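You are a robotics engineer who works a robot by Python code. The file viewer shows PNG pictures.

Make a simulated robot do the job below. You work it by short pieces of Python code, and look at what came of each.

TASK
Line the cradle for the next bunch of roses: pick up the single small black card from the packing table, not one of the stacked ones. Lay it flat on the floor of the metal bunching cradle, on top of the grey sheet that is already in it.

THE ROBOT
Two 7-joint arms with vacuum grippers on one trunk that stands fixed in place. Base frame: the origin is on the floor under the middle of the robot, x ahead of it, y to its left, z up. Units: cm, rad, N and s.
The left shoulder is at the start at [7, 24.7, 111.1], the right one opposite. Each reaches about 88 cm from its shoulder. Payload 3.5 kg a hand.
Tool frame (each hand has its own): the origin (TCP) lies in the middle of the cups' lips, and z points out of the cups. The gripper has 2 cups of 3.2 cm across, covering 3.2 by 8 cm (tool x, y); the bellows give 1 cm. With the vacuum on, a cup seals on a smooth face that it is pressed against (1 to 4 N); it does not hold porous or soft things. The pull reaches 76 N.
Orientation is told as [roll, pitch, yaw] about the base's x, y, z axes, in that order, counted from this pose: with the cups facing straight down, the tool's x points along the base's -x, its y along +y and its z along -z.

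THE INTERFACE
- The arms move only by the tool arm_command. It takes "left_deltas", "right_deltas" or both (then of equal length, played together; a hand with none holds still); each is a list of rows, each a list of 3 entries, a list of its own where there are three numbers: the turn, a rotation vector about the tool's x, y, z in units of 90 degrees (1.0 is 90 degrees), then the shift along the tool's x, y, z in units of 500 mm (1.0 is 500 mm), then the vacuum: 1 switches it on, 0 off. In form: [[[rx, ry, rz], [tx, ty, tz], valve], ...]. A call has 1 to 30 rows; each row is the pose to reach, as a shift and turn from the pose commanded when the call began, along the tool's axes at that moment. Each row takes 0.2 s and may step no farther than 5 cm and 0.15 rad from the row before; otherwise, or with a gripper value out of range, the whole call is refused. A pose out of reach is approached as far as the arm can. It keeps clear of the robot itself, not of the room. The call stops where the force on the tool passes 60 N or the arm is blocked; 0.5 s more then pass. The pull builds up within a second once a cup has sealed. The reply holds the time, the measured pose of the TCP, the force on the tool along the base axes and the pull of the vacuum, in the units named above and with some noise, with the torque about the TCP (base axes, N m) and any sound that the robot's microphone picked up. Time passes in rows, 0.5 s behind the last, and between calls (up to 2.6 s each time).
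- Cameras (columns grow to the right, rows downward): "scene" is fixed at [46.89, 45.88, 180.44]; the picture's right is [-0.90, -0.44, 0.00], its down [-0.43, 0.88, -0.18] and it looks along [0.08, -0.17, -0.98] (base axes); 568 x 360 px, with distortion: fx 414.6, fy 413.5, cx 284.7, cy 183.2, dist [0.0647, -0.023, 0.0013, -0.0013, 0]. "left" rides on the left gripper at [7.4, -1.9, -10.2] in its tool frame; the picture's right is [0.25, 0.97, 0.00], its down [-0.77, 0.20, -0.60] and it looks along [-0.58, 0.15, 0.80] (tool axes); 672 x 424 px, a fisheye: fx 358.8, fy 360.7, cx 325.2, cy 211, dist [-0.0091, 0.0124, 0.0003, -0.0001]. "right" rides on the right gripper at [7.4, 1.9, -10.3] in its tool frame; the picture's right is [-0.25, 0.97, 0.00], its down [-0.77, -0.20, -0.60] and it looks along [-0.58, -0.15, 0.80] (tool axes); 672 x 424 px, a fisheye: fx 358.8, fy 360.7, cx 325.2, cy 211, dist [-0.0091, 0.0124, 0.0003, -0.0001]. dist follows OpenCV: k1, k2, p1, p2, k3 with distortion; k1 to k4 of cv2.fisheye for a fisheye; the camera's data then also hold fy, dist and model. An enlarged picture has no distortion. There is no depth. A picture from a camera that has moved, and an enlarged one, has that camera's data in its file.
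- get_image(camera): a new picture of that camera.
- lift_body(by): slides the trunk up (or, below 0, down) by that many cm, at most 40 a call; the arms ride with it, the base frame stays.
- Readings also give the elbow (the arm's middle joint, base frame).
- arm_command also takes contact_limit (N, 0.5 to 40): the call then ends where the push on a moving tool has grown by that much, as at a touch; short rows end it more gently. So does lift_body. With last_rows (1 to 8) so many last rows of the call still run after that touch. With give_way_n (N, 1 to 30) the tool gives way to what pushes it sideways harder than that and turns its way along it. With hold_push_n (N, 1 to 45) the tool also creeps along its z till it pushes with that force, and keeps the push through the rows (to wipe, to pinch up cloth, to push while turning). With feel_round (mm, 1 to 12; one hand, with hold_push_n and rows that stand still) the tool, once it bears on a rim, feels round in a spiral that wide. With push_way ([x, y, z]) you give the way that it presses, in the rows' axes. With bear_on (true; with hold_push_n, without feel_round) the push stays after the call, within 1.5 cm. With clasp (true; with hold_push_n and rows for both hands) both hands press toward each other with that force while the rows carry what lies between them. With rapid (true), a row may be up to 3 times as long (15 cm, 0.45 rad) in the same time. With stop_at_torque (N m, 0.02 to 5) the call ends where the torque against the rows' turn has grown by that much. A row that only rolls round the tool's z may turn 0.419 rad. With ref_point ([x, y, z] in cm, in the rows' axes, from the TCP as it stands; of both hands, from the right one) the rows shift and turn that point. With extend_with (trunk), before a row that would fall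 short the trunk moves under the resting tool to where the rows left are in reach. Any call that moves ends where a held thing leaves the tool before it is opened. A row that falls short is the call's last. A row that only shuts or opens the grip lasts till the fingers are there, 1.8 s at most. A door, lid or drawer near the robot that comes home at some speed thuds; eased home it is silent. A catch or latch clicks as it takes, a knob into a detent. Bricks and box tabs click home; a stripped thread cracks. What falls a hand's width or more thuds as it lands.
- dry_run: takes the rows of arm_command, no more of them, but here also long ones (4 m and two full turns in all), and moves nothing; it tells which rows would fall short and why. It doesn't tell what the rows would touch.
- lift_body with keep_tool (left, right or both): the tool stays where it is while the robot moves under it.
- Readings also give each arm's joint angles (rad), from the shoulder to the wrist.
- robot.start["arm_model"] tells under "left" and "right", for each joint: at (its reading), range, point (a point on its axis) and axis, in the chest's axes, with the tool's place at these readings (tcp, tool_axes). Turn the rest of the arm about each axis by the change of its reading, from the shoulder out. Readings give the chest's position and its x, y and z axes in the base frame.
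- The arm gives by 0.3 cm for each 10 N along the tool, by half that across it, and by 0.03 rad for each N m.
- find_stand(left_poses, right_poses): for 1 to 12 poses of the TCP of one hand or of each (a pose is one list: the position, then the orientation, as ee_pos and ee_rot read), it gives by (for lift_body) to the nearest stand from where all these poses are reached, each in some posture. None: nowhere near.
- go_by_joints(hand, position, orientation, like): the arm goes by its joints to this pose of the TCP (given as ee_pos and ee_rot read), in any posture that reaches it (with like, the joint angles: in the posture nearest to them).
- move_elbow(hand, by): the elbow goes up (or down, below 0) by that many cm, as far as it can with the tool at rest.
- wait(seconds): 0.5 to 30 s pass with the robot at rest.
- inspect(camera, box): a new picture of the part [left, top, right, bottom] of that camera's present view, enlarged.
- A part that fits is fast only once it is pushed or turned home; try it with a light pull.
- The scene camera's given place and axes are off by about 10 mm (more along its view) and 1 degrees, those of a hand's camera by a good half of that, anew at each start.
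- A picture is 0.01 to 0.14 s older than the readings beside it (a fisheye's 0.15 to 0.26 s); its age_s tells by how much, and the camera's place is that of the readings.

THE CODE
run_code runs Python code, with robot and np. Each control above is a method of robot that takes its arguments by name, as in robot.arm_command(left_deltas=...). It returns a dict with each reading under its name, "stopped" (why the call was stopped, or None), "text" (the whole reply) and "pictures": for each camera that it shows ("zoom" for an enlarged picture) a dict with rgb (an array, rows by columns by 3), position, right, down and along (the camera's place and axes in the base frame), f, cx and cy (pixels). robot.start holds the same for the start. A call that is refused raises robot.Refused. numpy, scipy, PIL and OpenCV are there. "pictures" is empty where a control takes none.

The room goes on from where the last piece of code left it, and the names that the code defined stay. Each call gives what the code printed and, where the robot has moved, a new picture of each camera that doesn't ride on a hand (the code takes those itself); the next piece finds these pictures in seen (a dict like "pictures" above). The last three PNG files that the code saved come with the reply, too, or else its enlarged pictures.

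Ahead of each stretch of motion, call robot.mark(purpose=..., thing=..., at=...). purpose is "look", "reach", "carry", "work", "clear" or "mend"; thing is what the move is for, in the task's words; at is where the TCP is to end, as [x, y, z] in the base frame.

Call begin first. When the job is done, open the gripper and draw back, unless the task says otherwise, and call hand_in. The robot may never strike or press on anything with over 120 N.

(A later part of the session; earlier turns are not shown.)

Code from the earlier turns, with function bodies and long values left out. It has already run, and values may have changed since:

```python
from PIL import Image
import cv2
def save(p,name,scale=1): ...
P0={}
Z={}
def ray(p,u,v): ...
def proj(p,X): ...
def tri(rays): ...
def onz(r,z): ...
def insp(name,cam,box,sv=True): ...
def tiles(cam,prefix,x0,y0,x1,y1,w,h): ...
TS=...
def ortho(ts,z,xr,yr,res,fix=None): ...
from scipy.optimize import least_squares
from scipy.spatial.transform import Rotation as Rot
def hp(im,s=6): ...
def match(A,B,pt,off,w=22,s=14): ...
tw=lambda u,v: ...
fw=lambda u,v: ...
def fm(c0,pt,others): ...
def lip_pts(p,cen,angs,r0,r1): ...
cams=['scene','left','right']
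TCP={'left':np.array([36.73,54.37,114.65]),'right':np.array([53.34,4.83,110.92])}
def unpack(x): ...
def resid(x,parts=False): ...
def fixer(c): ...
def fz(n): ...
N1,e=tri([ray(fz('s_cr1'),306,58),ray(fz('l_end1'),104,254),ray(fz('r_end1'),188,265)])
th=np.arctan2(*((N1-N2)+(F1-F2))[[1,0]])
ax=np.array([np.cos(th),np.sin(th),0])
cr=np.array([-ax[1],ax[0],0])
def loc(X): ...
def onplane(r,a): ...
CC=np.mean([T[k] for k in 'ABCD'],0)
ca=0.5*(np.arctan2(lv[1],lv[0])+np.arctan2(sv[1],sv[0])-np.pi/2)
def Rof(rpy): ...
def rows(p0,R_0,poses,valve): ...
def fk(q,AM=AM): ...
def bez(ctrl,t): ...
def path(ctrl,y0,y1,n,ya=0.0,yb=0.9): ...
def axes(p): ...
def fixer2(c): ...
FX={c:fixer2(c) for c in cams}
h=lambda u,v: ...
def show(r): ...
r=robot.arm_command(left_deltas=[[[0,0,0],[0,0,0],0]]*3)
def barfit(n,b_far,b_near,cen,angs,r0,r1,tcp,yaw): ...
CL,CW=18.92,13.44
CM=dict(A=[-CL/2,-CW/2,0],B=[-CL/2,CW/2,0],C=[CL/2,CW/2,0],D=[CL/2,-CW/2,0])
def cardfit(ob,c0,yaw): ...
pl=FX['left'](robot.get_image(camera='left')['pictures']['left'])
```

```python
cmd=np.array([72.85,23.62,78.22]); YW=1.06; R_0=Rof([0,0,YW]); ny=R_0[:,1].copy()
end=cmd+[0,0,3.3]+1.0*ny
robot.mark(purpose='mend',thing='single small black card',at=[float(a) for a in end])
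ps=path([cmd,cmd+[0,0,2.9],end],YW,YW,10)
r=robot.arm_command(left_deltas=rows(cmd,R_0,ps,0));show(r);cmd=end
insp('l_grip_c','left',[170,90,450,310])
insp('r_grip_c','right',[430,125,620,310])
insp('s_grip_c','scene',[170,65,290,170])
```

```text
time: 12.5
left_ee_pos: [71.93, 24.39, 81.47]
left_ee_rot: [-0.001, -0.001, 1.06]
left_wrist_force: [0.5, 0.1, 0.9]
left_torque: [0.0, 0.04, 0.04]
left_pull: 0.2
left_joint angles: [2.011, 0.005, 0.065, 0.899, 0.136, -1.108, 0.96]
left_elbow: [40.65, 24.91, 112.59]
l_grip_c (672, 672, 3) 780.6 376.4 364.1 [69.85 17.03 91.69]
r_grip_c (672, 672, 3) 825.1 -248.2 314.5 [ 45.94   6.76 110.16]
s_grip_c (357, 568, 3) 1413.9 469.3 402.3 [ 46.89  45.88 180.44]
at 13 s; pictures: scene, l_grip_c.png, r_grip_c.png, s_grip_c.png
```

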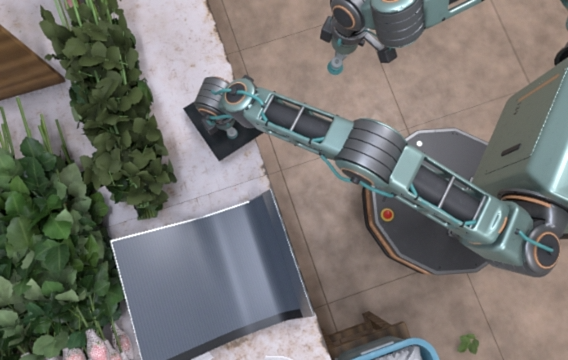

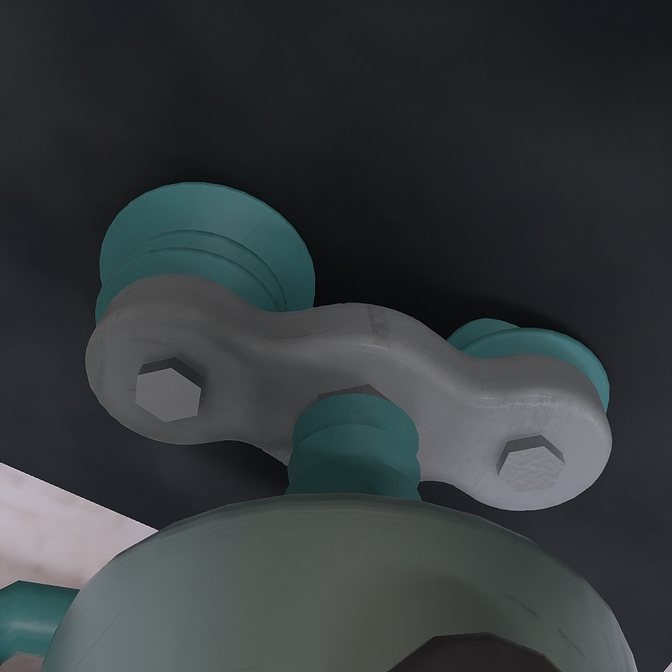

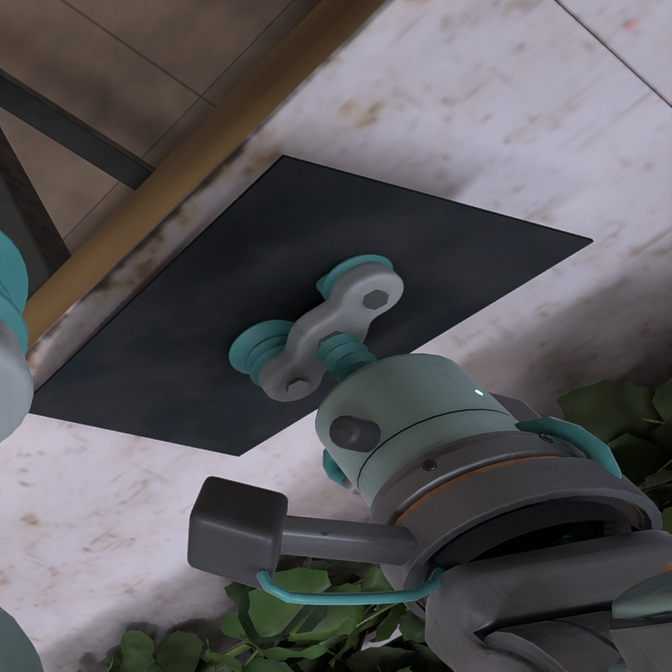

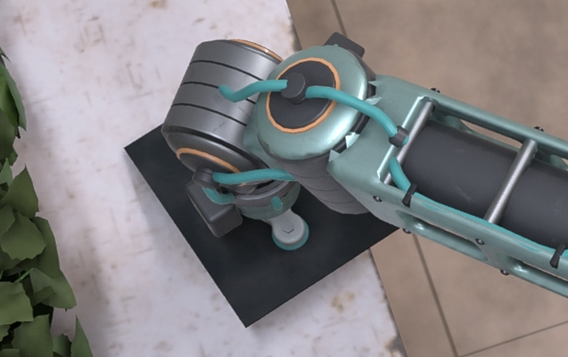

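```python
barfit('l_grip_c',(168,396),(531,472),(207,270),np.arange(-180,10,8),70,120,np.array(r['left_ee_pos']),1.06)
cx_,cw_=cardfit([(fz('s_grip_c'),'B',(245.5,327.5)),(fz('s_grip_c'),'C',(123.5,147.5)),(fz('r_grip_c'),'A',(282,155)),(fz('r_grip_c'),'B',(593.5,240)),(fz('r_grip_c'),'C',(240,456))],CC,ca);print(cw_)
insp('r_grip2_c','right',[500,185,590,275])
insp('l_grip2_c','left',[335,160,445,270])
save(robot.get_image(camera='left')['pictures']['left'],'left5.png',1.5)
```

```text
l_grip_c [0.042 0.085 0.034] [ 0.06   0.55  -1.093] 1.1817798100300148
   -4 [75.328 22.446 81.5  ]
   -2.4 [73.947 23.255 81.502]
   -0.8 [72.567 24.064 81.503]
   0.8 [71.186 24.872 81.505]
   2.4 [69.805 25.681 81.506]
   4 [68.425 26.49  81.508]
card [73.987 22.783 80.823] [  0.633  16.362 -29.192] [ 0.3 -0.8  0.1  0.8  0.5 -0.2 -0.5  0.1  0.3  0.3]
{'A': array([62.767, 21.354, 83.416]), 'B': array([69.359, 33.066, 83.559]), 'C': array([85.207, 24.212, 78.229]), 'D': array([78.615, 12.5  , 78.086])}
r_grip2_c (672, 672, 3) 1711.1 -909.2 222.3 [ 45.94   6.76 110.16]
l_grip2_c (672, 672, 3) 2077.5 -56.8 311.3 [69.85 17.03 91.69]
at 13 s; pictures: r_grip2_c.png, l_grip2_c.png, left5.png
```

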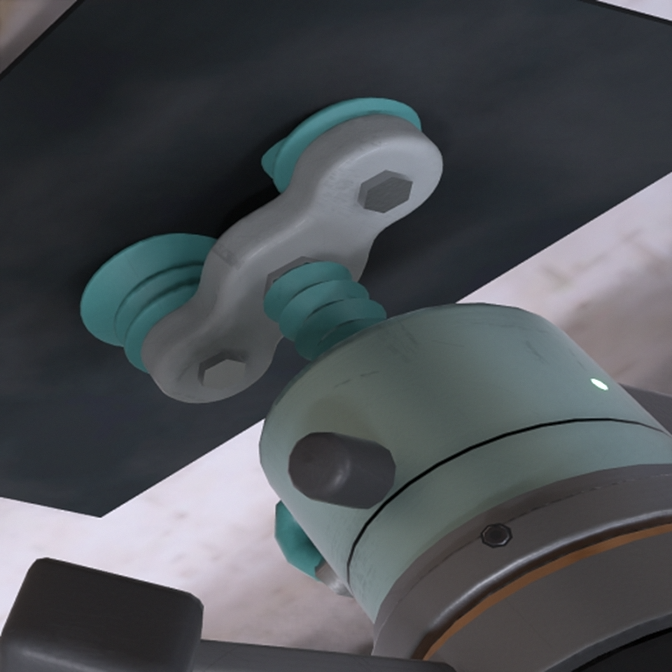

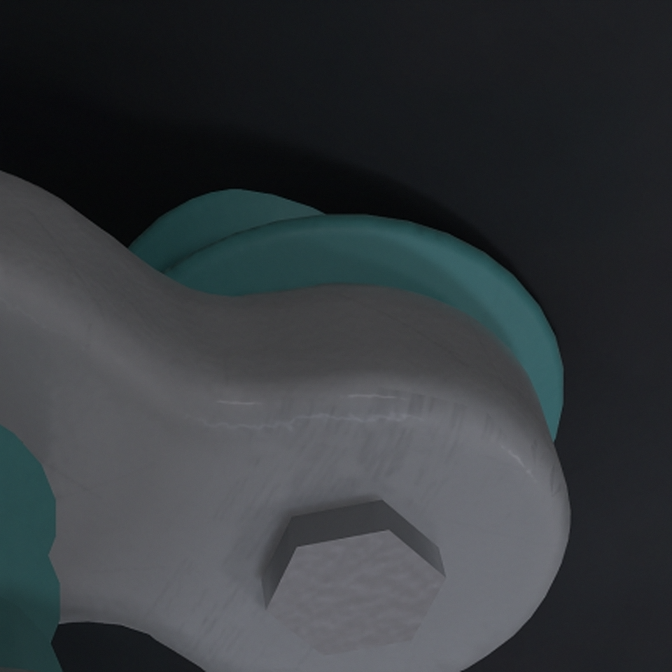

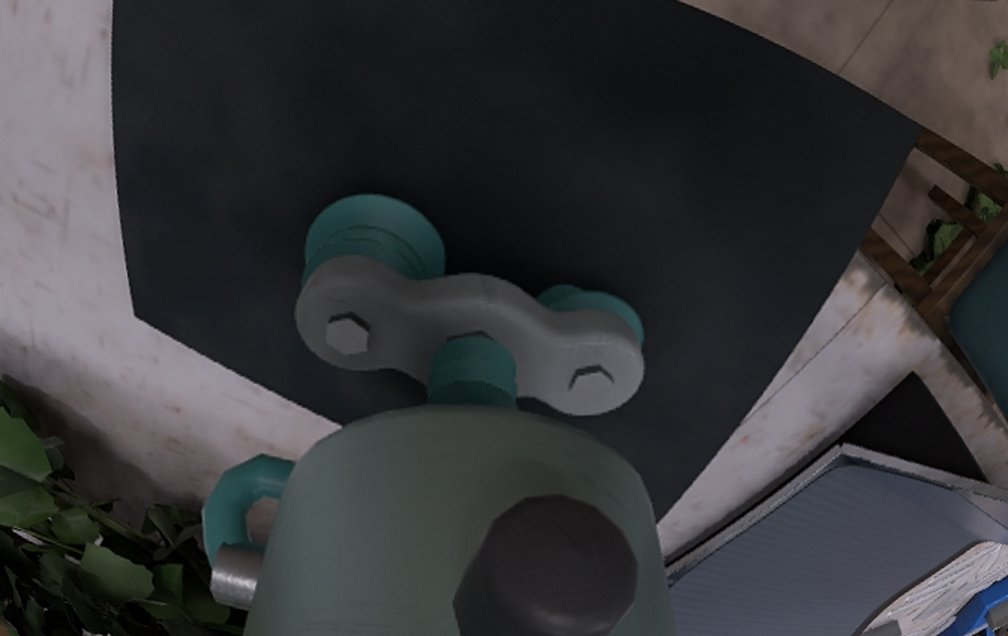

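```python
cmd=np.array([71.95,24.3,81.5])
end=cmd+[0,0,2.5]
robot.mark(purpose='mend',thing='single small black card',at=[float(a) for a in end])
r=robot.arm_command(left_deltas=rows(cmd,R_0,path([cmd,end],YW,YW,7),0));show(r);cmd=end
insp('l_grip_d','left',[170,90,450,310])
insp('r_grip_d','right',[430,135,630,330])
insp('s_grip_d','scene',[170,65,290,170])
```

```text
time: 14.1
left_ee_pos: [71.92, 24.36, 83.91]
left_ee_rot: [-0.003, -0.003, 1.06]
left_wrist_force: [0.0, 1.3, 0.3]
left_torque: [0.01, 0.02, 0.02]
left_pull: 0.1
left_joint angles: [2.047, 0.005, 0.063, 0.895, 0.14, -1.147, 0.956]
left_elbow: [40.43, 24.54, 113.51]
l_grip_d (672, 672, 3) 780.6 376.4 364.1 [70.04 16.99 94.12]
r_grip_d (672, 672, 3) 747.9 -225.4 269.3 [ 45.95   6.76 110.15]
s_grip_d (357, 568, 3) 1413.9 469.3 402.3 [ 46.89  45.88 180.44]
at 14 s; pictures: scene, l_grip_d.png, r_grip_d.png, s_grip_d.png
```

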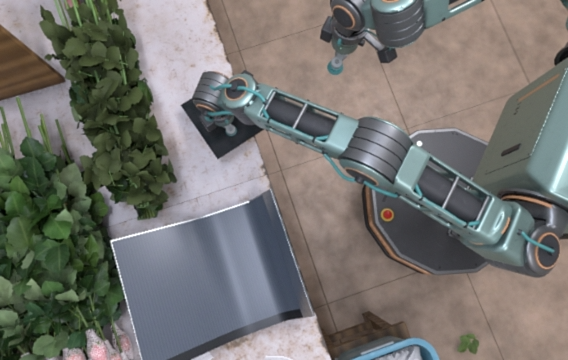

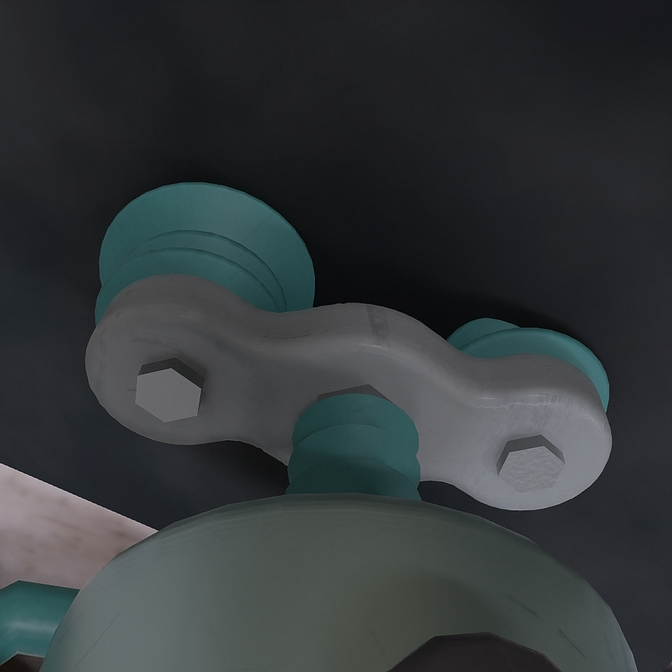

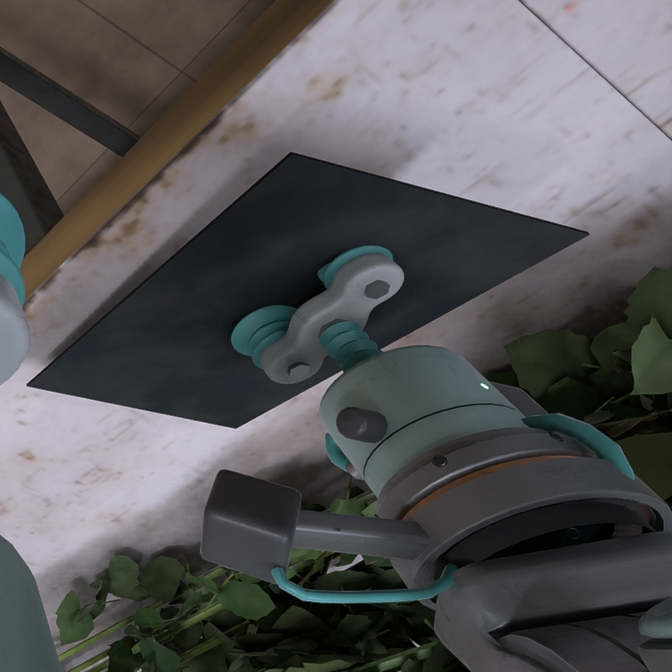

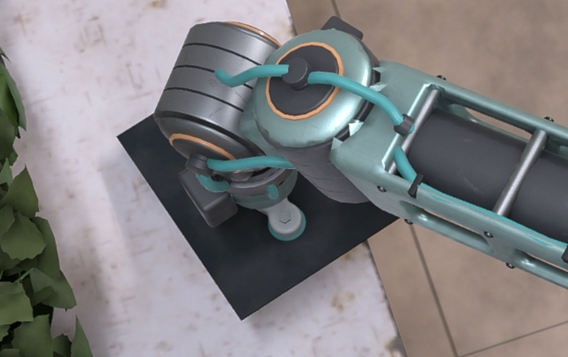

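```python
def W(a,c,z): 
    X=N1+a*ax+c*cr; X[2]=z; return X
def orthoL(ts,z,ar,crg,res,fix):
    A,C=np.meshgrid(np.arange(ar[0],ar[1],res),np.arange(crg[1],crg[0],-res))
    Pp=(N1+A[...,None]*ax+C[...,None]*cr); Pp[...,2]=z; Pp=Pp.reshape(-1,3)
    out=np.zeros(A.shape+(3,),np.uint8); best=np.full(A.shape,-1.)
    for p in ts:
        q=fix(p); uv=proj(q,Pp).reshape(A.shape+(2,)).astype(np.float32); Hh,Ww=p['rgb'].shape[:2]
        m=np.minimum(np.minimum(uv[...,0],Ww-1-uv[...,0]),np.minimum(uv[...,1],Hh-1-uv[...,1])); m[((Pp-q['position'])@q['along']).reshape(A.shape)<=0]=-5
        sel=(m>best)&(m>0)
        if sel.any(): out[sel]=cv2.remap(np.asarray(p['rgb']).astype(np.uint8),uv[...,0],uv[...,1],cv2.INTER_LINEAR)[sel]; best[sel]=m[sel]
    return out
ims=[]
for z in (78,82):
    row=[]
    for c in cams:
        im=orthoL(TS[c],z,(-6,30),(-4,34),0.08,FX[c])
        f=lambda a,c_:(int((a+6)/0.08),int((34-c_)/0.08))
        cv2.rectangle(im,f(0,21.7),f(13.5,2.8),(255,0,0),1); row.append(im)
    ims.append(np.hstack(row))
Image.fromarray(np.vstack(ims)).save('plan.png')
cx_,cw_=cardfit([(fz('s_grip_d'),'B',(242,320.5)),(fz('s_grip_d'),'C',(116.5,136.5)),(fz('r_grip_d'),'A',(291,153)),(fz('r_grip_d'),'B',(588.5,233.5)),(fz('r_grip_d'),'C',(238,428)),(fz('r_grip_d'),'D',(26,385))],CC,ca);print(cw_)
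Rt=Rof(r['left_ee_rot']); CT={k:Rt.T@(v-np.array(r['left_ee_pos'])) for k,v in cw_.items()}; print(CT)
print('bracket',[loc(onz(ray(fz('r_floor'),*uv),78)) for uv in((8,105),(45,66),(128,228))])
print(loc(cmd))
```

```text
card [73.898 22.781 83.3  ] [  0.449  16.205 -29.266] [-0.2 -1.2  0.5  0.3 -0.2 -0.2  0.1 -0.3 -1.1  0.3  1.8  0.1]
{'A': array([62.676, 21.367, 85.89 ]), 'B': array([69.272, 33.077, 85.991]), 'C': array([85.121, 24.195, 80.711]), 'D': array([78.525, 12.485, 80.61 ])}
{'A': array([ 7.124,  6.595, -2.021]), 'B': array([-6.316,  6.565, -2.082]), 'C': array([ -6.3  , -11.587,   3.253]), 'D': array([  7.14 , -11.557,   3.313])}
bracket [array([-0.744,  0.946, 78.   ]), array([-1.63 ,  0.971, 78.   ]), array([-0.714,  5.824, 78.   ])]
[18.706  4.958 84.   ]
at 14 s; pictures: plan.png
```

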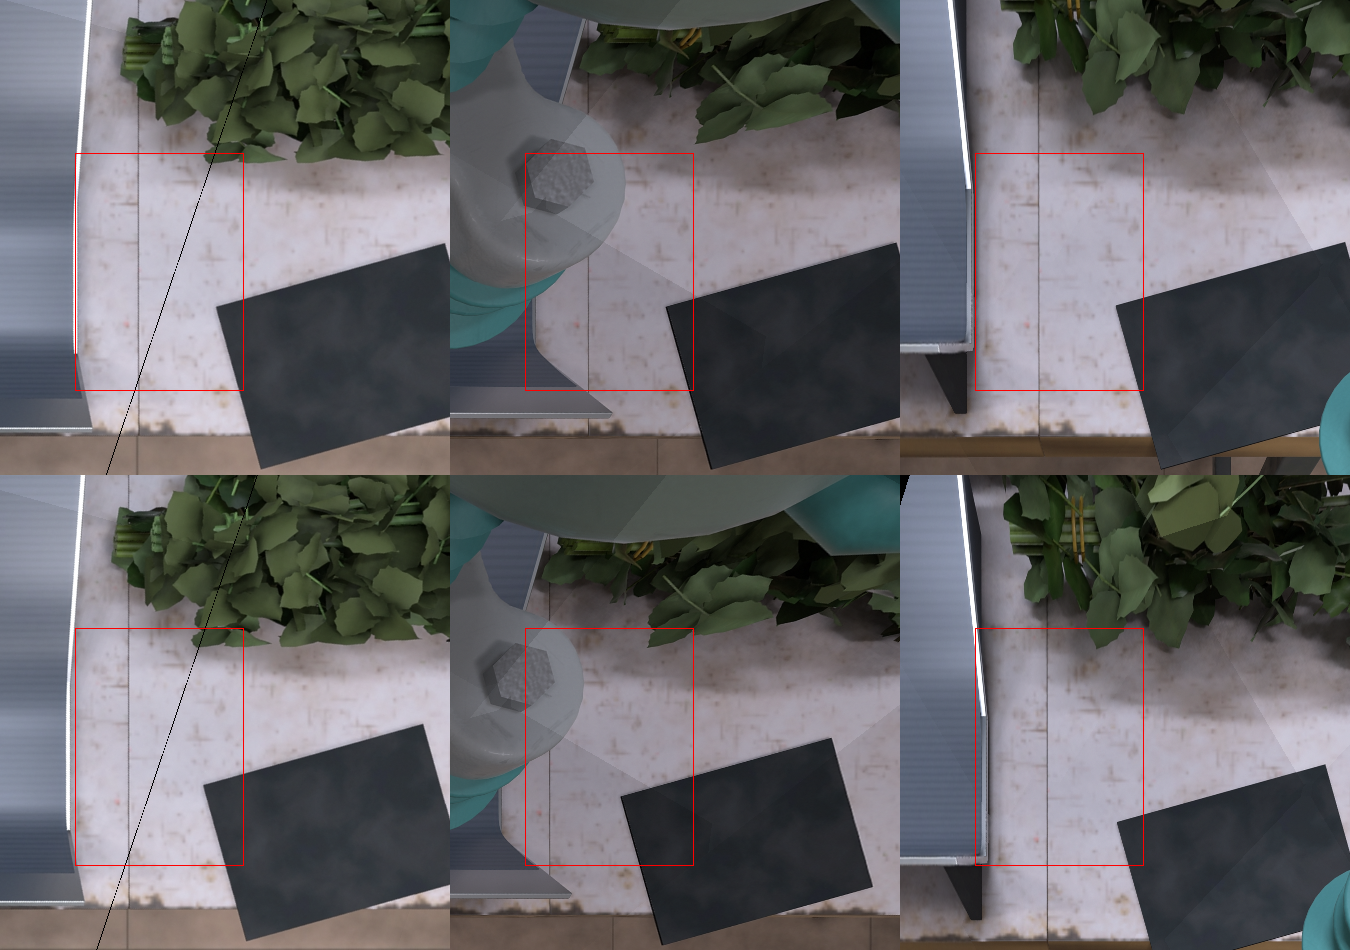

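```python
cmd=np.array([71.93,24.33,83.95]); Rc=Rof([0,0,1.06])
YF=th+np.pi; TAU=np.radians(11)
l0=loc(cmd); n=18; ps=[]
sm=lambda x:(lambda t:t*t*(3-2*t))(np.clip(x,0,1))
for i in range(1,n+1):
    u=i/n; w=sm(u/0.78)
    a=l0[0]+(7.6-l0[0])*sm(u); c=l0[1]+(9.7-l0[1])*sm((u-0.4)/0.6); z=l0[2]+(80.85-l0[2])*sm((u-0.05)/0.8)
    ps.append((W(a,c,z),Rof([-TAU*w,0,1.06+(YF-1.06)*w])))
    K=np.array([loc(ps[-1][0]+ps[-1][1]@v) for v in CT.values()]); print(i,round(a,1),round(c,1),K.min(0),K.max(0))
rw=rows(cmd,Rc,ps,0)
d=robot.dry_run(left_deltas=rw+rows(cmd,Rc,[(W(-4,9.7,80.85),ps[-1][1])],0))['text'];print(d)
if d.startswith('every row'):
    robot.mark(purpose='mend',thing='single small black card',at=[float(a) for a in ps[-1][0]])
    r=robot.arm_command(left_deltas=rw);show(r);cmd,Rc=ps[-1];print(cmd,loc(np.array(r['left_ee_pos'])))
    insp('r_f1','right',[490,30,672,260])
    insp('s_f1','scene',[150,110,300,230])
    save(robot.get_image(camera='left')['pictures']['left'],'left6.png',1.5)
```

```text
1 18.6 5.0 [10.45  -3.769 80.668] [31.713 14.359 86.013]
2 18.3 5.0 [ 9.948 -3.985 80.707] [31.62  14.842 85.911]
3 17.9 5.0 [ 9.215 -4.272 80.719] [31.394 15.534 85.705]
4 17.3 5.0 [ 8.35  -4.555 80.707] [30.956 16.324 85.412]
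5 16.6 5.0 [ 7.448 -4.761 80.674] [30.235 17.099 85.052]
6 15.8 5.0 [ 6.594 -4.831 80.623] [29.182 17.753 84.641]
7 15.0 5.0 [ 5.846 -4.727 80.557] [27.789 18.206 84.198]
8 14.1 5.0 [ 5.233 -4.368 80.478] [26.096 18.486 83.74 ]
9 13.1 5.3 [ 4.75  -3.652 80.389] [24.187 18.723 83.286]
10 12.2 5.8 [ 4.363 -2.674 80.293] [22.183 18.921 82.854]
11 11.3 6.3 [ 4.023 -1.553 80.19 ] [20.229 19.113 82.463]
12 10.5 6.9 [ 3.666 -0.42  80.085] [18.476 19.356 82.13 ]
13 9.7 7.6 [ 3.235  0.595 79.979] [17.069 19.712 81.873]
14 9.0 8.2 [ 2.681  1.373 79.874] [16.138 20.227 81.712]
15 8.4 8.8 [ 2.104  1.947 79.807] [15.56  20.802 81.645]
16 8.0 9.3 [ 1.664  2.414 79.803] [15.12  21.268 81.641]
17 7.7 9.6 [ 1.383  2.726 79.803] [14.839 21.58  81.641]
18 7.6 9.7 [ 1.284  2.841 79.803] [14.74  21.695 81.641]
every row is in reach
time: 18.2
left_ee_pos: [67.46, 35.51, 80.89]
left_ee_rot: [-0.19, 0.003, 2.348]
left_wrist_force: [-0.7, -2.1, 0.2]
left_torque: [0.05, 0.01, -0.16]
left_pull: 0.1
left_joint angles: [2.162, 0.258, 0.262, 1.267, 0.616, -0.653, 1.81]
left_elbow: [37.48, 33.21, 116.9]
[67.463 35.511 80.85 ] [ 7.599  9.697 80.89 ]
r_f1 (672, 672, 3) 574.6 -286.6 525.8 [ 45.93   6.74 110.16]
s_f1 (357, 568, 3) 1233.5 460.0 217.8 [ 46.89  45.88 180.44]
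at 18 s; pictures: scene, r_f1.png, s_f1.png, left6.png
```

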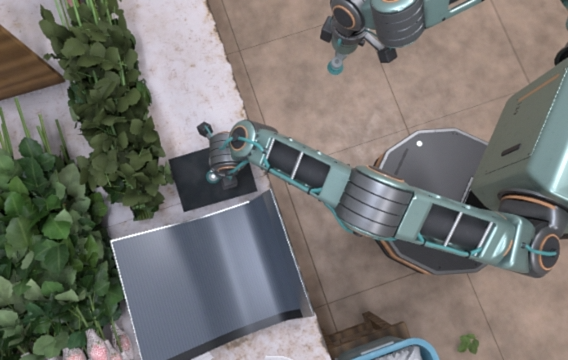

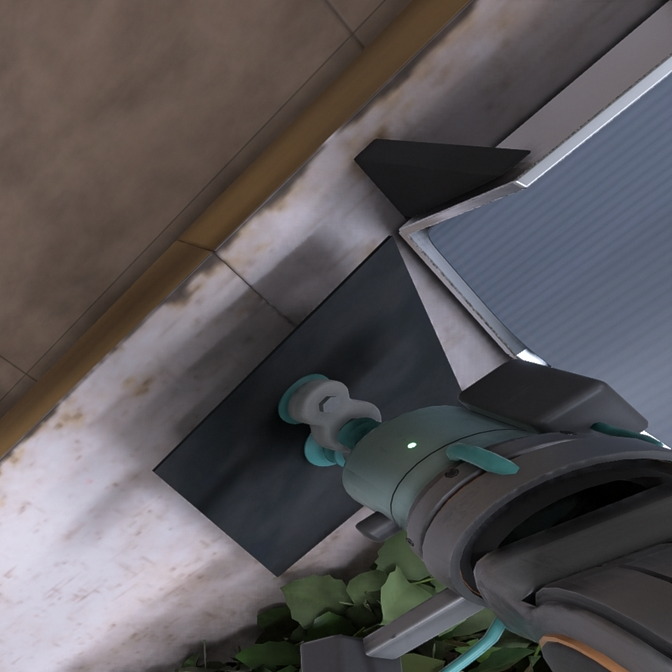

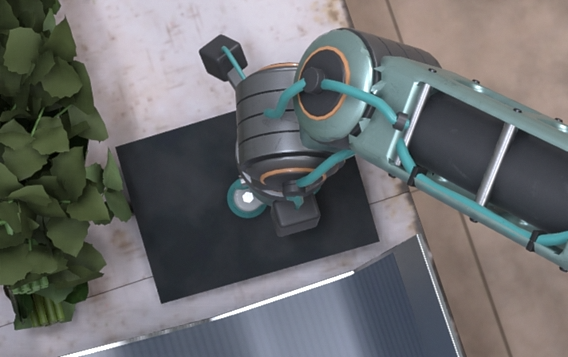

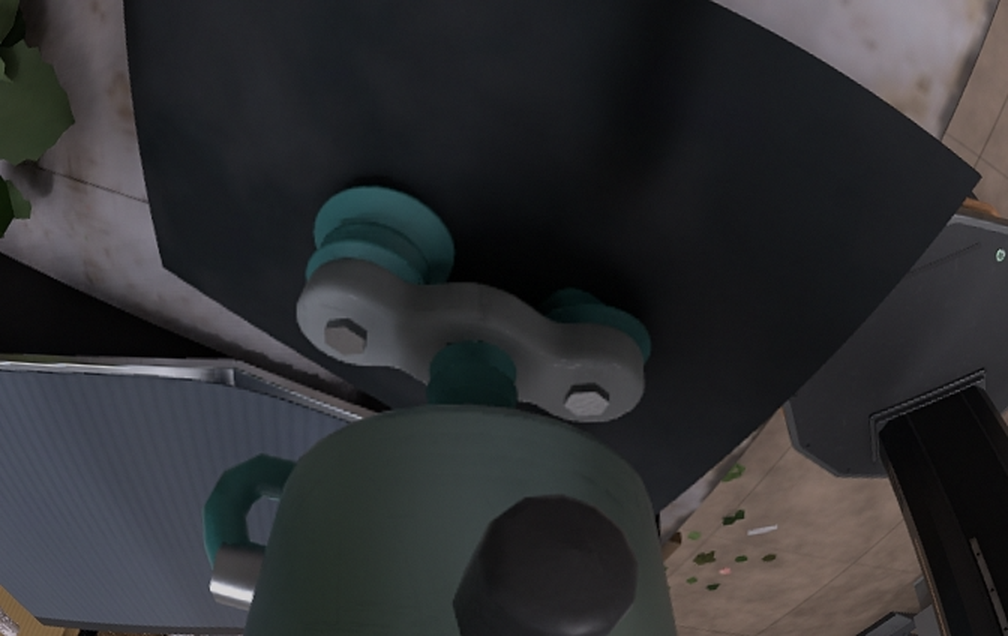

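```python
pl=FX['left'](robot.get_image(camera='left')['pictures']['left'])
cx_,cw_=cardfit([(fz('s_f1'),'B',(379.5,241)),(fz('s_f1'),'C',(162,303)),(fz('s_f1'),'D',(115,147)),(fz('r_f1'),'A',(153,470)),(fz('r_f1'),'B',(391,236)),(fz('r_f1'),'D',(279,577)),(pl,'A',h(981,177)),(pl,'C',h(163,265))],W(8,12,80),th+np.pi/2)
for k,v in cw_.items(): print(k,loc(v),loc(cmd+Rc@CT[k]))
r=robot.wait(seconds=0.5);show(r)
a_=robot.get_image(camera='scene')['pictures']['scene']['rgb'].astype(float);b_=P0['scene']['rgb'].astype(float)
for nm,sl in dict(bunch=(slice(100,215),slice(80,165)),bunch2=(slice(0,100),slice(45,140)),cradle=(slice(225,340),slice(100,290))).items():
    print(nm,cv2.phaseCorrelate(a_[sl].mean(2),b_[sl].mean(2)))
insp('r_f2','right',[520,140,640,260])
insp('l_f2','left',[0,0,200,260])
```

```text
card [69.627 36.468 80.814] [-10.76    8.489  40.499] [ 0.7  2.1 -0.6  0.5  1.7 -0.7  2.5 -4.3  2.  -4.4  2.4  1.4  3.3 -5.6
  1.  -3.1]
A [14.324  2.254 83.451] [14.724  2.841 81.575]
B [ 1.131  2.906 80.97 ] [ 1.284  2.858 81.641]
C [ 2.578 21.562 78.177] [ 1.3   21.695 79.868]
D [15.771 20.91  80.658] [14.74  21.677 79.803]
time: 18.7
left_ee_pos: [67.45, 35.54, 80.89]
left_ee_rot: [-0.19, 0.003, 2.348]
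left_wrist_force: [-0.4, -1.6, -0.2]
left_mean force: [-0.67, -1.48, 0.0]
left_torque: [0.03, -0.04, -0.17]
left_pull: 0.1
left_joint angles: [2.162, 0.26, 0.26, 1.267, 0.616, -0.653, 1.808]
left_elbow: [37.61, 32.99, 117.07]
bunch ((0.6316702565799304, 0.03403519453309656), 0.46527606186452564)
bunch2 ((0.4558625163122585, -0.024917577452164608), 0.9805332025332056)
cradle ((-0.0761404230720899, 0.031134772414844747), 0.7829015514726032)
r_f2 (672, 672, 3) 1082.9 -655.2 383.0 [ 45.93   6.76 110.16]
l_f2 (672, 672, 3) 565.7 875.9 562.9 [72.54 30.43 91.27]
at 19 s; pictures: scene, r_f2.png, l_f2.png
```

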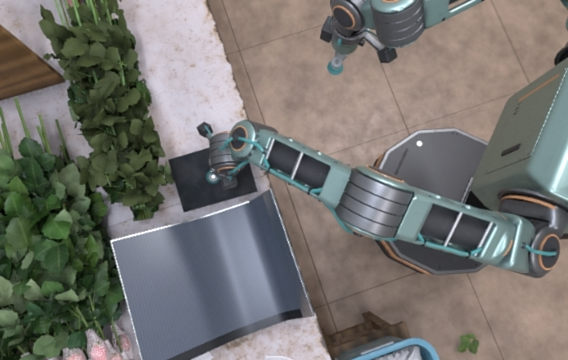

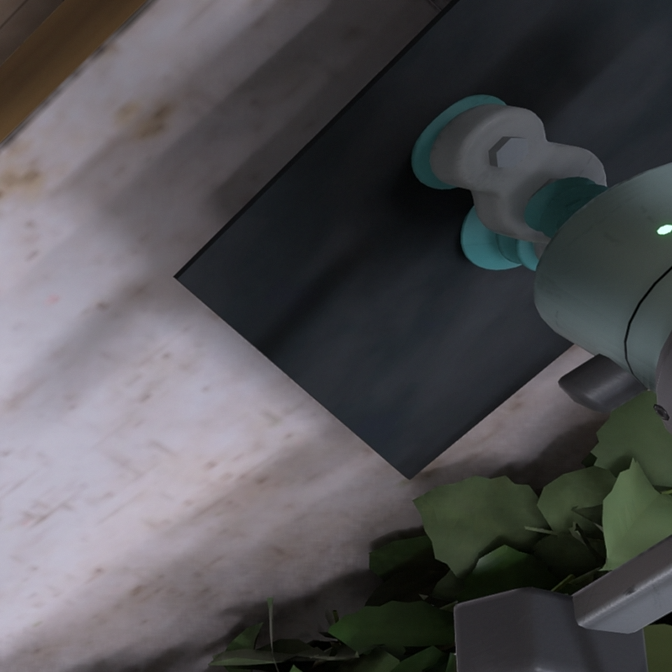

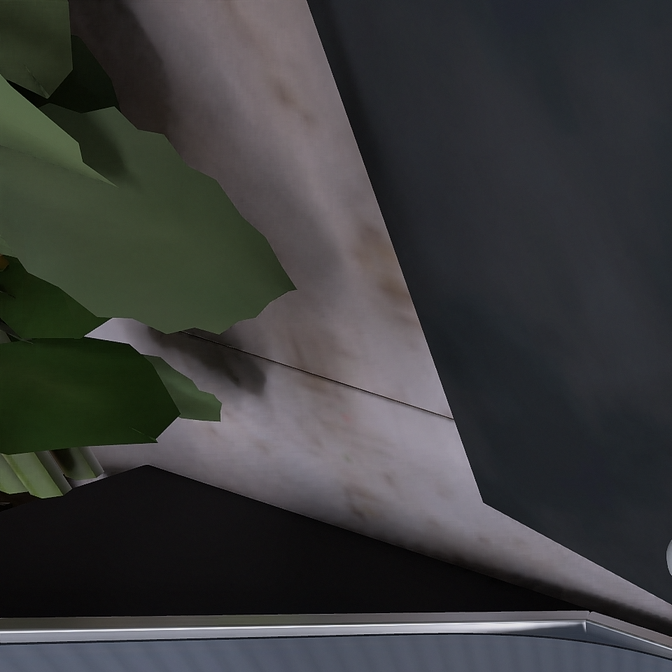

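```python
from scipy.spatial.transform import Slerp
def line(p0,R0_,p1,R1,n,ease=True):
    S=Slerp([0,1],Rot.from_matrix([R0_,R1])); out=[]
    for i in range(1,n+1):
        u=float(sm(i/n)) if ease else i/n
        out.append((p0+(p1-p0)*u,S(u).as_matrix()))
    return out
ps=line(cmd,Rc,W(7.2,8.8,81.35),Rof([-np.radians(5),0,YF]),6)
robot.mark(purpose='mend',thing='single small black card',at=[float(a) for a in ps[-1][0]])
r=robot.arm_command(left_deltas=rows(cmd,Rc,ps,0));show(r);cmd,Rc=ps[-1];print(cmd,loc(np.array(r['left_ee_pos'])))
insp('r_f1','right',[490,30,672,260])
insp('s_f1','scene',[150,110,300,230])
save(robot.get_image(camera='left')['pictures']['left'],'left6.png',1.5)
```

```text
time: 20.2
left_ee_pos: [66.52, 35.23, 81.4]
left_ee_rot: [-0.086, -0.003, 2.352]
left_wrist_force: [0.4, 0.6, -0.3]
left_torque: [0.01, 0.04, -0.01]
left_pull: 0.1
left_joint angles: [2.161, 0.271, 0.264, 1.23, 0.618, -0.778, 1.784]
left_elbow: [37.5, 33.44, 116.92]
[66.543 35.159 81.35 ] [ 7.133  8.834 81.4  ]
r_f1 (672, 672, 3) 574.6 -286.6 525.8 [ 45.95   6.75 110.16]
s_f1 (357, 568, 3) 1233.5 460.0 217.8 [ 46.89  45.88 180.44]
at 20 s; pictures: scene, r_f1.png, s_f1.png, left6.png
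```

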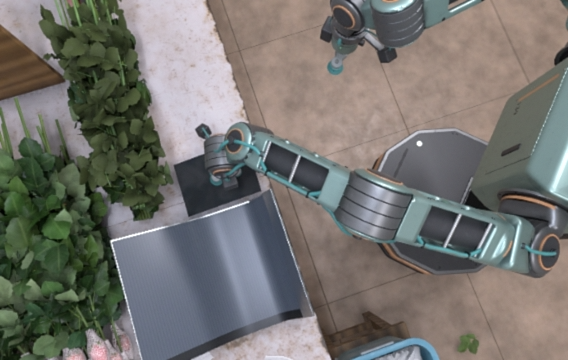

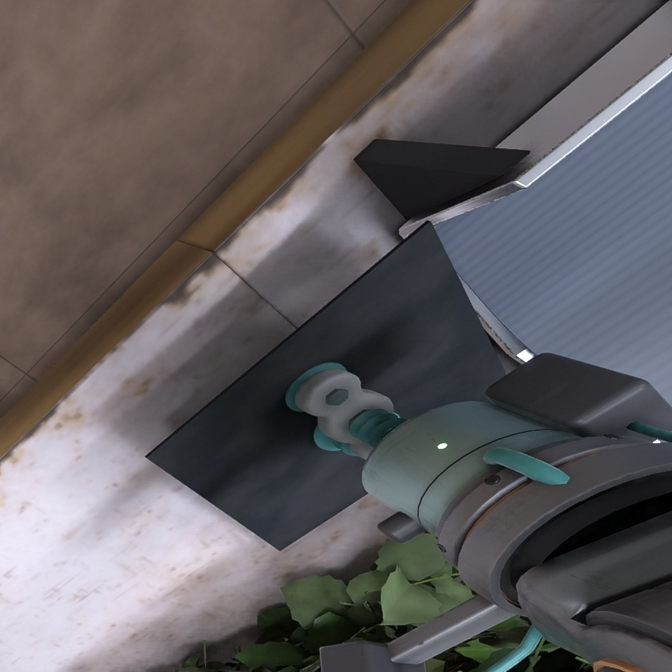

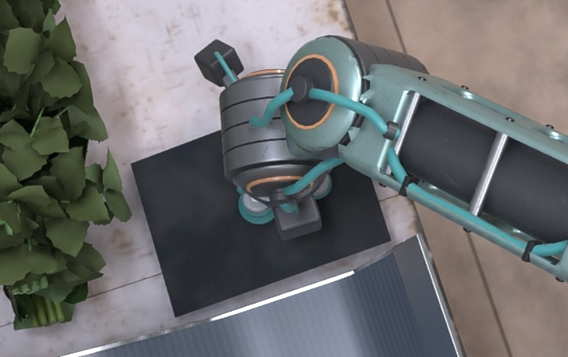

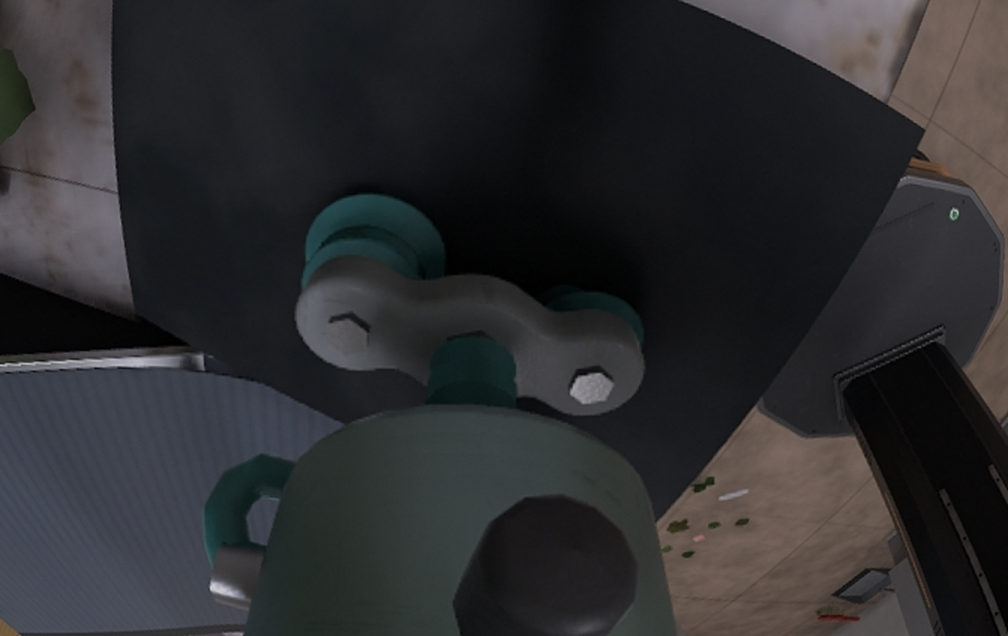

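```python
pl=FX['left'](robot.get_image(camera='left')['pictures']['left'])
cx_,cw_=cardfit([(fz('s_f1'),'B',(391,240)),(fz('s_f1'),'C',(175.5,317.5)),(fz('s_f1'),'D',(130,163.5)),(fz('r_f1'),'A',(145.5,456.5)),(fz('r_f1'),'B',(430,221)),(fz('r_f1'),'D',(281,551))],W(8,12,80),th+np.pi/2)
for k,v in cw_.items(): print(k,loc(v),loc(cmd+Rc@CT[k]))
def shifts():
    a_=robot.get_image(camera='scene')['pictures']['scene']['rgb'].astype(float);b_=P0['scene']['rgb'].astype(float)
    for nm,sl in dict(bunch=(slice(100,215),slice(80,165)),bunch2=(slice(0,100),slice(45,140)),cradle=(slice(228,340),slice(100,190))).items():
        print(nm,np.round(cv2.phaseCorrelate(a_[sl].mean(2),b_[sl].mean(2))[0],2))
ps=line(cmd,Rc,W(4.6,8.8,81.35),Rc,11,ease=False)
robot.mark(purpose='mend',thing='single small black card',at=[float(a) for a in ps[-1][0]])
r=robot.arm_command(left_deltas=rows(cmd,Rc,ps,0),contact_limit=10);show(r);print(loc(np.array(r['left_ee_pos'])))
if not r['stopped']: cmd,Rc=ps[-1]
shifts()
insp('r_f1','right',[490,30,672,260])
insp('s_f1','scene',[150,110,300,230])
save(robot.get_image(camera='left')['pictures']['left'],'left6.png',1.5)
```

```text
card [68.601 36.585 80.997] [-0.381 10.949 44.353] [-0.4 -0.2 -0.2 -0.9  0.3 -0.2  0.3 -0.3 -0.1  0.1  0.6 -0.7]
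A [14.269  1.917 82.838] [14.324  2.054 82.789]
B [ 0.83   2.037 82.75 ] [ 0.884  2.078 82.852]
C [ 1.018 20.611 79.157] [ 0.9   20.626 79.119]
D [14.458 20.492 79.244] [14.34  20.602 79.056]
time: 22.9
left_ee_pos: [64.86, 36.98, 81.51]
left_ee_rot: [-0.088, -0.003, 2.352]
left_wrist_force: [1.6, -2.9, 1.3]
left_torque: [0.08, 0.01, -0.02]
left_pull: 0.0
left_joint angles: [2.204, 0.319, 0.25, 1.311, 0.618, -0.737, 1.768]
left_elbow: [36.35, 35.26, 117.65]
[ 4.722  8.895 81.51 ]
bunch [0.61 0.12]
bunch2 [ 0.44 -0.03]
cradle [-0.3  -0.12]
r_f1 (672, 672, 3) 574.6 -286.6 525.8 [ 45.95   6.74 110.15]
s_f1 (357, 568, 3) 1233.5 460.0 217.8 [ 46.89  45.88 180.44]
at 23 s; pictures: scene, r_f1.png, s_f1.png, left6.png
```

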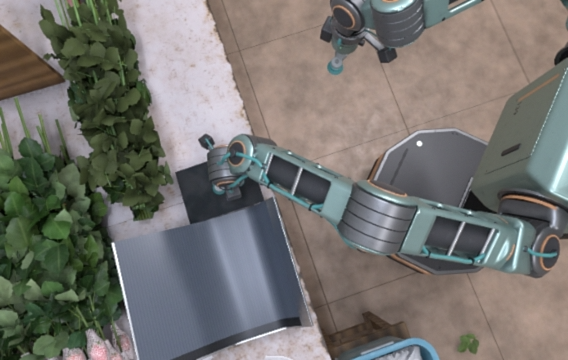

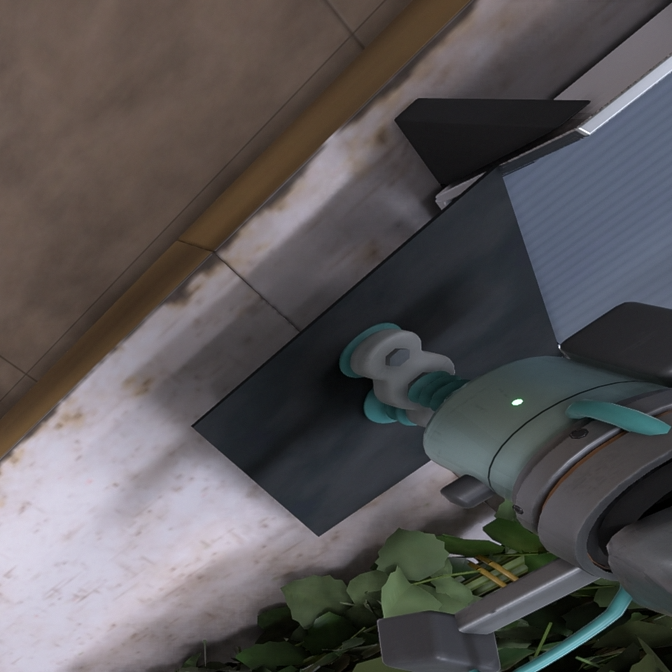

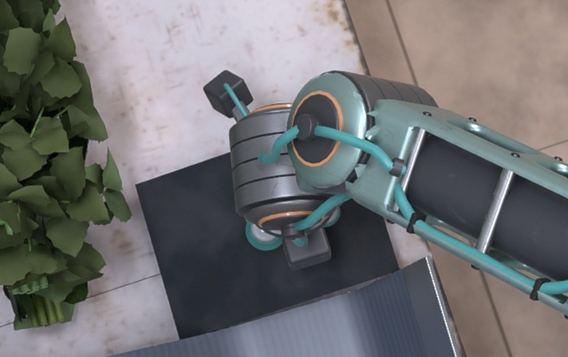

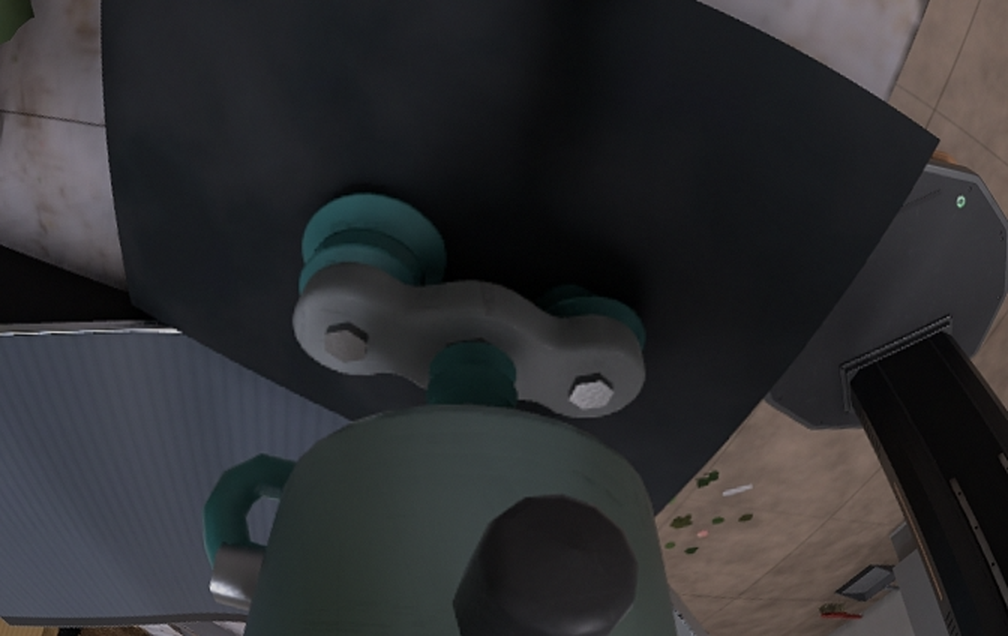

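```python
def load15(fn): return np.asarray(Image.open(fn).convert('RGB'))
def cam15(pz):
    q=dict(P0['left']); 
    for k in('position','right','down','along'): q[k]=pz[k]
    q['f']=q['f']*1.5;q['fy']=q['fy']*1.5;q['cx']=(q['cx']+.5)*1.5-.5;q['cy']=(q['cy']+.5)*1.5-.5
    return q
base=FX['left'](P0['left']); base=dict(base); base['position']=base['position']-TCP['left']   # tool-fixed frame: y near, z up
def edgefit(im,x0,dbg=None):
    q=cam15(base); g=cv2.GaussianBlur(im[...,0].astype(np.float32),(0,0),0.8); x=np.array(x0,float)
    for rng in(25,8,5):
        R=Rot.from_euler('xyz',x[3:]).as_matrix(); E=[]
        for a,b in('AB','BC','CD','DA'):
            for t in np.linspace(0.02,0.98,50):
                X=lambda t:x[:3]+R@(np.array(CM[a])*(1-t)+np.array(CM[b])*t)
                u=proj(q,X(t))[0]; d=proj(q,X(t+0.01))[0]-u; d/=np.linalg.norm(d); nn=np.array([d[1],-d[0]])
                if nn@(u-proj(q,x[:3])[0])<0: nn=-nn
                s=np.arange(-rng,rng,0.25); S=(u+s[:,None]*nn).astype(np.float32)
                if S.min()<2 or S[:,0].max()>1005 or S[:,1].max()>633: continue
                if 280<u[0]<680 and 180<u[1]<425 or 290<u[0]<680 and u[1]>400: continue
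                v=cv2.remap(g,S[None,:,0],S[None,:,1],cv2.INTER_LINEAR)[0]; gr=np.gradient(v); i=gr.argmax()
                if v[-1]-v[0]<25 or v[0]>60 or i<6 or i>len(s)-7: continue
                w=gr[i-6:i+7].clip(0); E.append((a,b,ray(q,*(u+nn*(w@s[i-6:i+7])/w.sum()))[1]))
        def res(x):
            R=Rot.from_euler('xyz',x[3:]).as_matrix(); o=[]
            for a,b,d in E:
                n_=np.cross(x[:3]+R@CM[a]-q['position'],x[:3]+R@CM[b]-q['position']); o.append(540*d@n_/np.linalg.norm(n_))
            return o
        s_=least_squares(res,x,loss='cauchy',f_scale=0.5); x=s_.x
    return x,len(E),np.median(np.abs(s_.fun))
def barrel(n,b_far,b_near,cen,angs,r0,r1):
    p=dict(Z[n]); p.update({k:base[k] for k in('position','right','down','along')}); uv=lip_pts(Z[n],cen,angs,r0,r1)
    def res(x):
        R=Rot.from_rotvec(x[3:]).as_matrix(); t=x[:3]
        out=list((proj(p,[t+R@[0,-2.4,2.75],t+R@[0,2.4,2.75]])-[b_far,b_near]).ravel()); c=t+R@[0,-2.4,0.04]; nn=R[:,2]
        for u,v in uv:
            o,d=ray(p,u,v); qq=o+d*((c-o)@nn)/(d@nn); out.append((np.linalg.norm(qq-c)-1.635)*70)
        return out
    return least_squares(res,np.zeros(6),loss='soft_l1').x
def rel(xb,xc):
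    Rb=Rot.from_rotvec(xb[3:]).as_matrix(); Rk=Rot.from_euler('xyz',xc[3:]).as_matrix()
    c=Rb.T@(xc[:3]-xb[:3]); n_=Rb.T@Rk[:,2]
    print('  bar',xb[:3],np.degrees(xb[3:]),'card centre',c,'angle',np.degrees(np.arctan2(-n_[1],n_[2])).round(2),'roll',np.degrees(np.arctan2(n_[0],n_[2])).round(2),'\n  top at n=-0.8,0.8,2.4,4',np.array([c[2]-(n_[0]*(0-c[0])+n_[1]*(y-c[1]))/n_[2] for y in(-.8,.8,2.4,4)]))
for fn,args,x0 in(('left3.png',('l_grip',(176,422),(536,453),(180,285),np.arange(-185,5,8),75,125),[-0.3,-2.7,0.15,0,0.05,-np.pi/2]),
   ('left4.png',('l_grip_b',(170,447),(539,467),(170,303),np.arange(-185,5,8),78,130),[-0.3,-2.8,0.45,0,0.06,-np.pi/2]),
   ('left5.png',('l_grip_c',(168,396),(531,472),(207,270),np.arange(-180,10,8),70,120),[-0.4,-2.5,-0.62,0,0.285,-np.pi/2])):
    xc,ne,er=edgefit(load15(fn),x0); print(fn,ne,er); rel(barrel(*args),xc)
```

```text
left3.png 104 0.10726553004220749
  bar [-0.006 -0.306  0.074] [-9.825  0.18  -0.833] card centre [-0.326 -2.466 -0.262] angle 14.44 roll 0.18 
  top at n=-0.8,0.8,2.4,4 [0.166 0.578 0.99  1.402]
left4.png 107 0.1264263038150829
  bar [ 0.013 -0.368  0.433] [-11.414   0.068  -0.454] card centre [-0.334 -2.44  -0.307] angle 15.85 roll 0.11 
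  top at n=-0.8,0.8,2.4,4 [0.158 0.612 1.066 1.52 ]
left5.png 109 0.14521006582637228
  bar [-0.01   0.014  0.006] [-0.002  0.614 -1.026] card centre [-0.311 -2.436 -0.375] angle 16.35 roll -0.41 
  top at n=-0.8,0.8,2.4,4 [0.107 0.577 1.046 1.515]
at 23 s; pictures: none, as the robot has not moved
```

```python
RU=Rof([0,0,YF]); S=Slerp([0,1],Rot.from_matrix([Rc,RU]))
pp_=path([cmd,W(8.5,8.0,81.6),W(8.5,7.8,81.2),W(8.5,7.8,79.2)],0,0,11)
ps=[(p,S(float(sm((i-1)/8))).as_matrix()) for i,(p,_) in enumerate(pp_)]
robot.mark(purpose='mend',thing='single small black card',at=[float(a) for a in W(8.5,7.8,77.3)])
r=robot.arm_command(left_deltas=rows(cmd,Rc,ps,0));show(r);cmd,Rc=ps[-1]
ps=[(W(8.5,7.8,z),Rc) for z in (78.8,78.4,78.0,77.7,77.45,77.2,77.0,76.85,76.75)]
r=robot.arm_command(left_deltas=rows(cmd,Rc,ps,0),contact_limit=24);show(r);print(loc(np.array(r['left_ee_pos'])))
if not r['stopped']: cmd,Rc=ps[-1]
insp('r_f1','right',[490,30,672,260])
insp('l_grip_e','left',[170,90,450,310])
save(robot.get_image(camera='left')['pictures']['left'],'left7.png',1.5)
```

```text
time: 25.4
left_ee_pos: [66.62, 33.66, 79.15]
left_ee_rot: [-0.002, -0.003, 2.35]
left_wrist_force: [0.5, 0.5, 0.3]
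left_torque: [0.02, 0.02, 0.01]
left_pull: 0.1
left_joint angles: [2.084, 0.26, 0.288, 1.15, 0.606, -0.86, 1.784]
left_elbow: [38.95, 32.91, 114.72]
time: 27.4
left_ee_pos: [66.8, 33.6, 77.63]
left_ee_rot: [-0.009, 0.003, 2.348]
left_wrist_force: [-0.6, 1.7, 14.3]
left_torque: [-0.03, -0.03, -0.16]
left_pull: 0.0
left_joint angles: [2.053, 0.265, 0.297, 1.141, 0.593, -0.833, 1.787]
left_elbow: [39.11, 33.38, 113.71]
[ 8.485  7.881 77.63 ]
r_f1 (672, 672, 3) 574.6 -286.6 525.8 [ 45.7    6.7  110.23]
l_grip_e (672, 672, 3) 780.6 376.4 364.1 [73.36 29.7  87.96]
at 27 s; pictures: scene, r_f1.png, l_grip_e.png, left7.png
```

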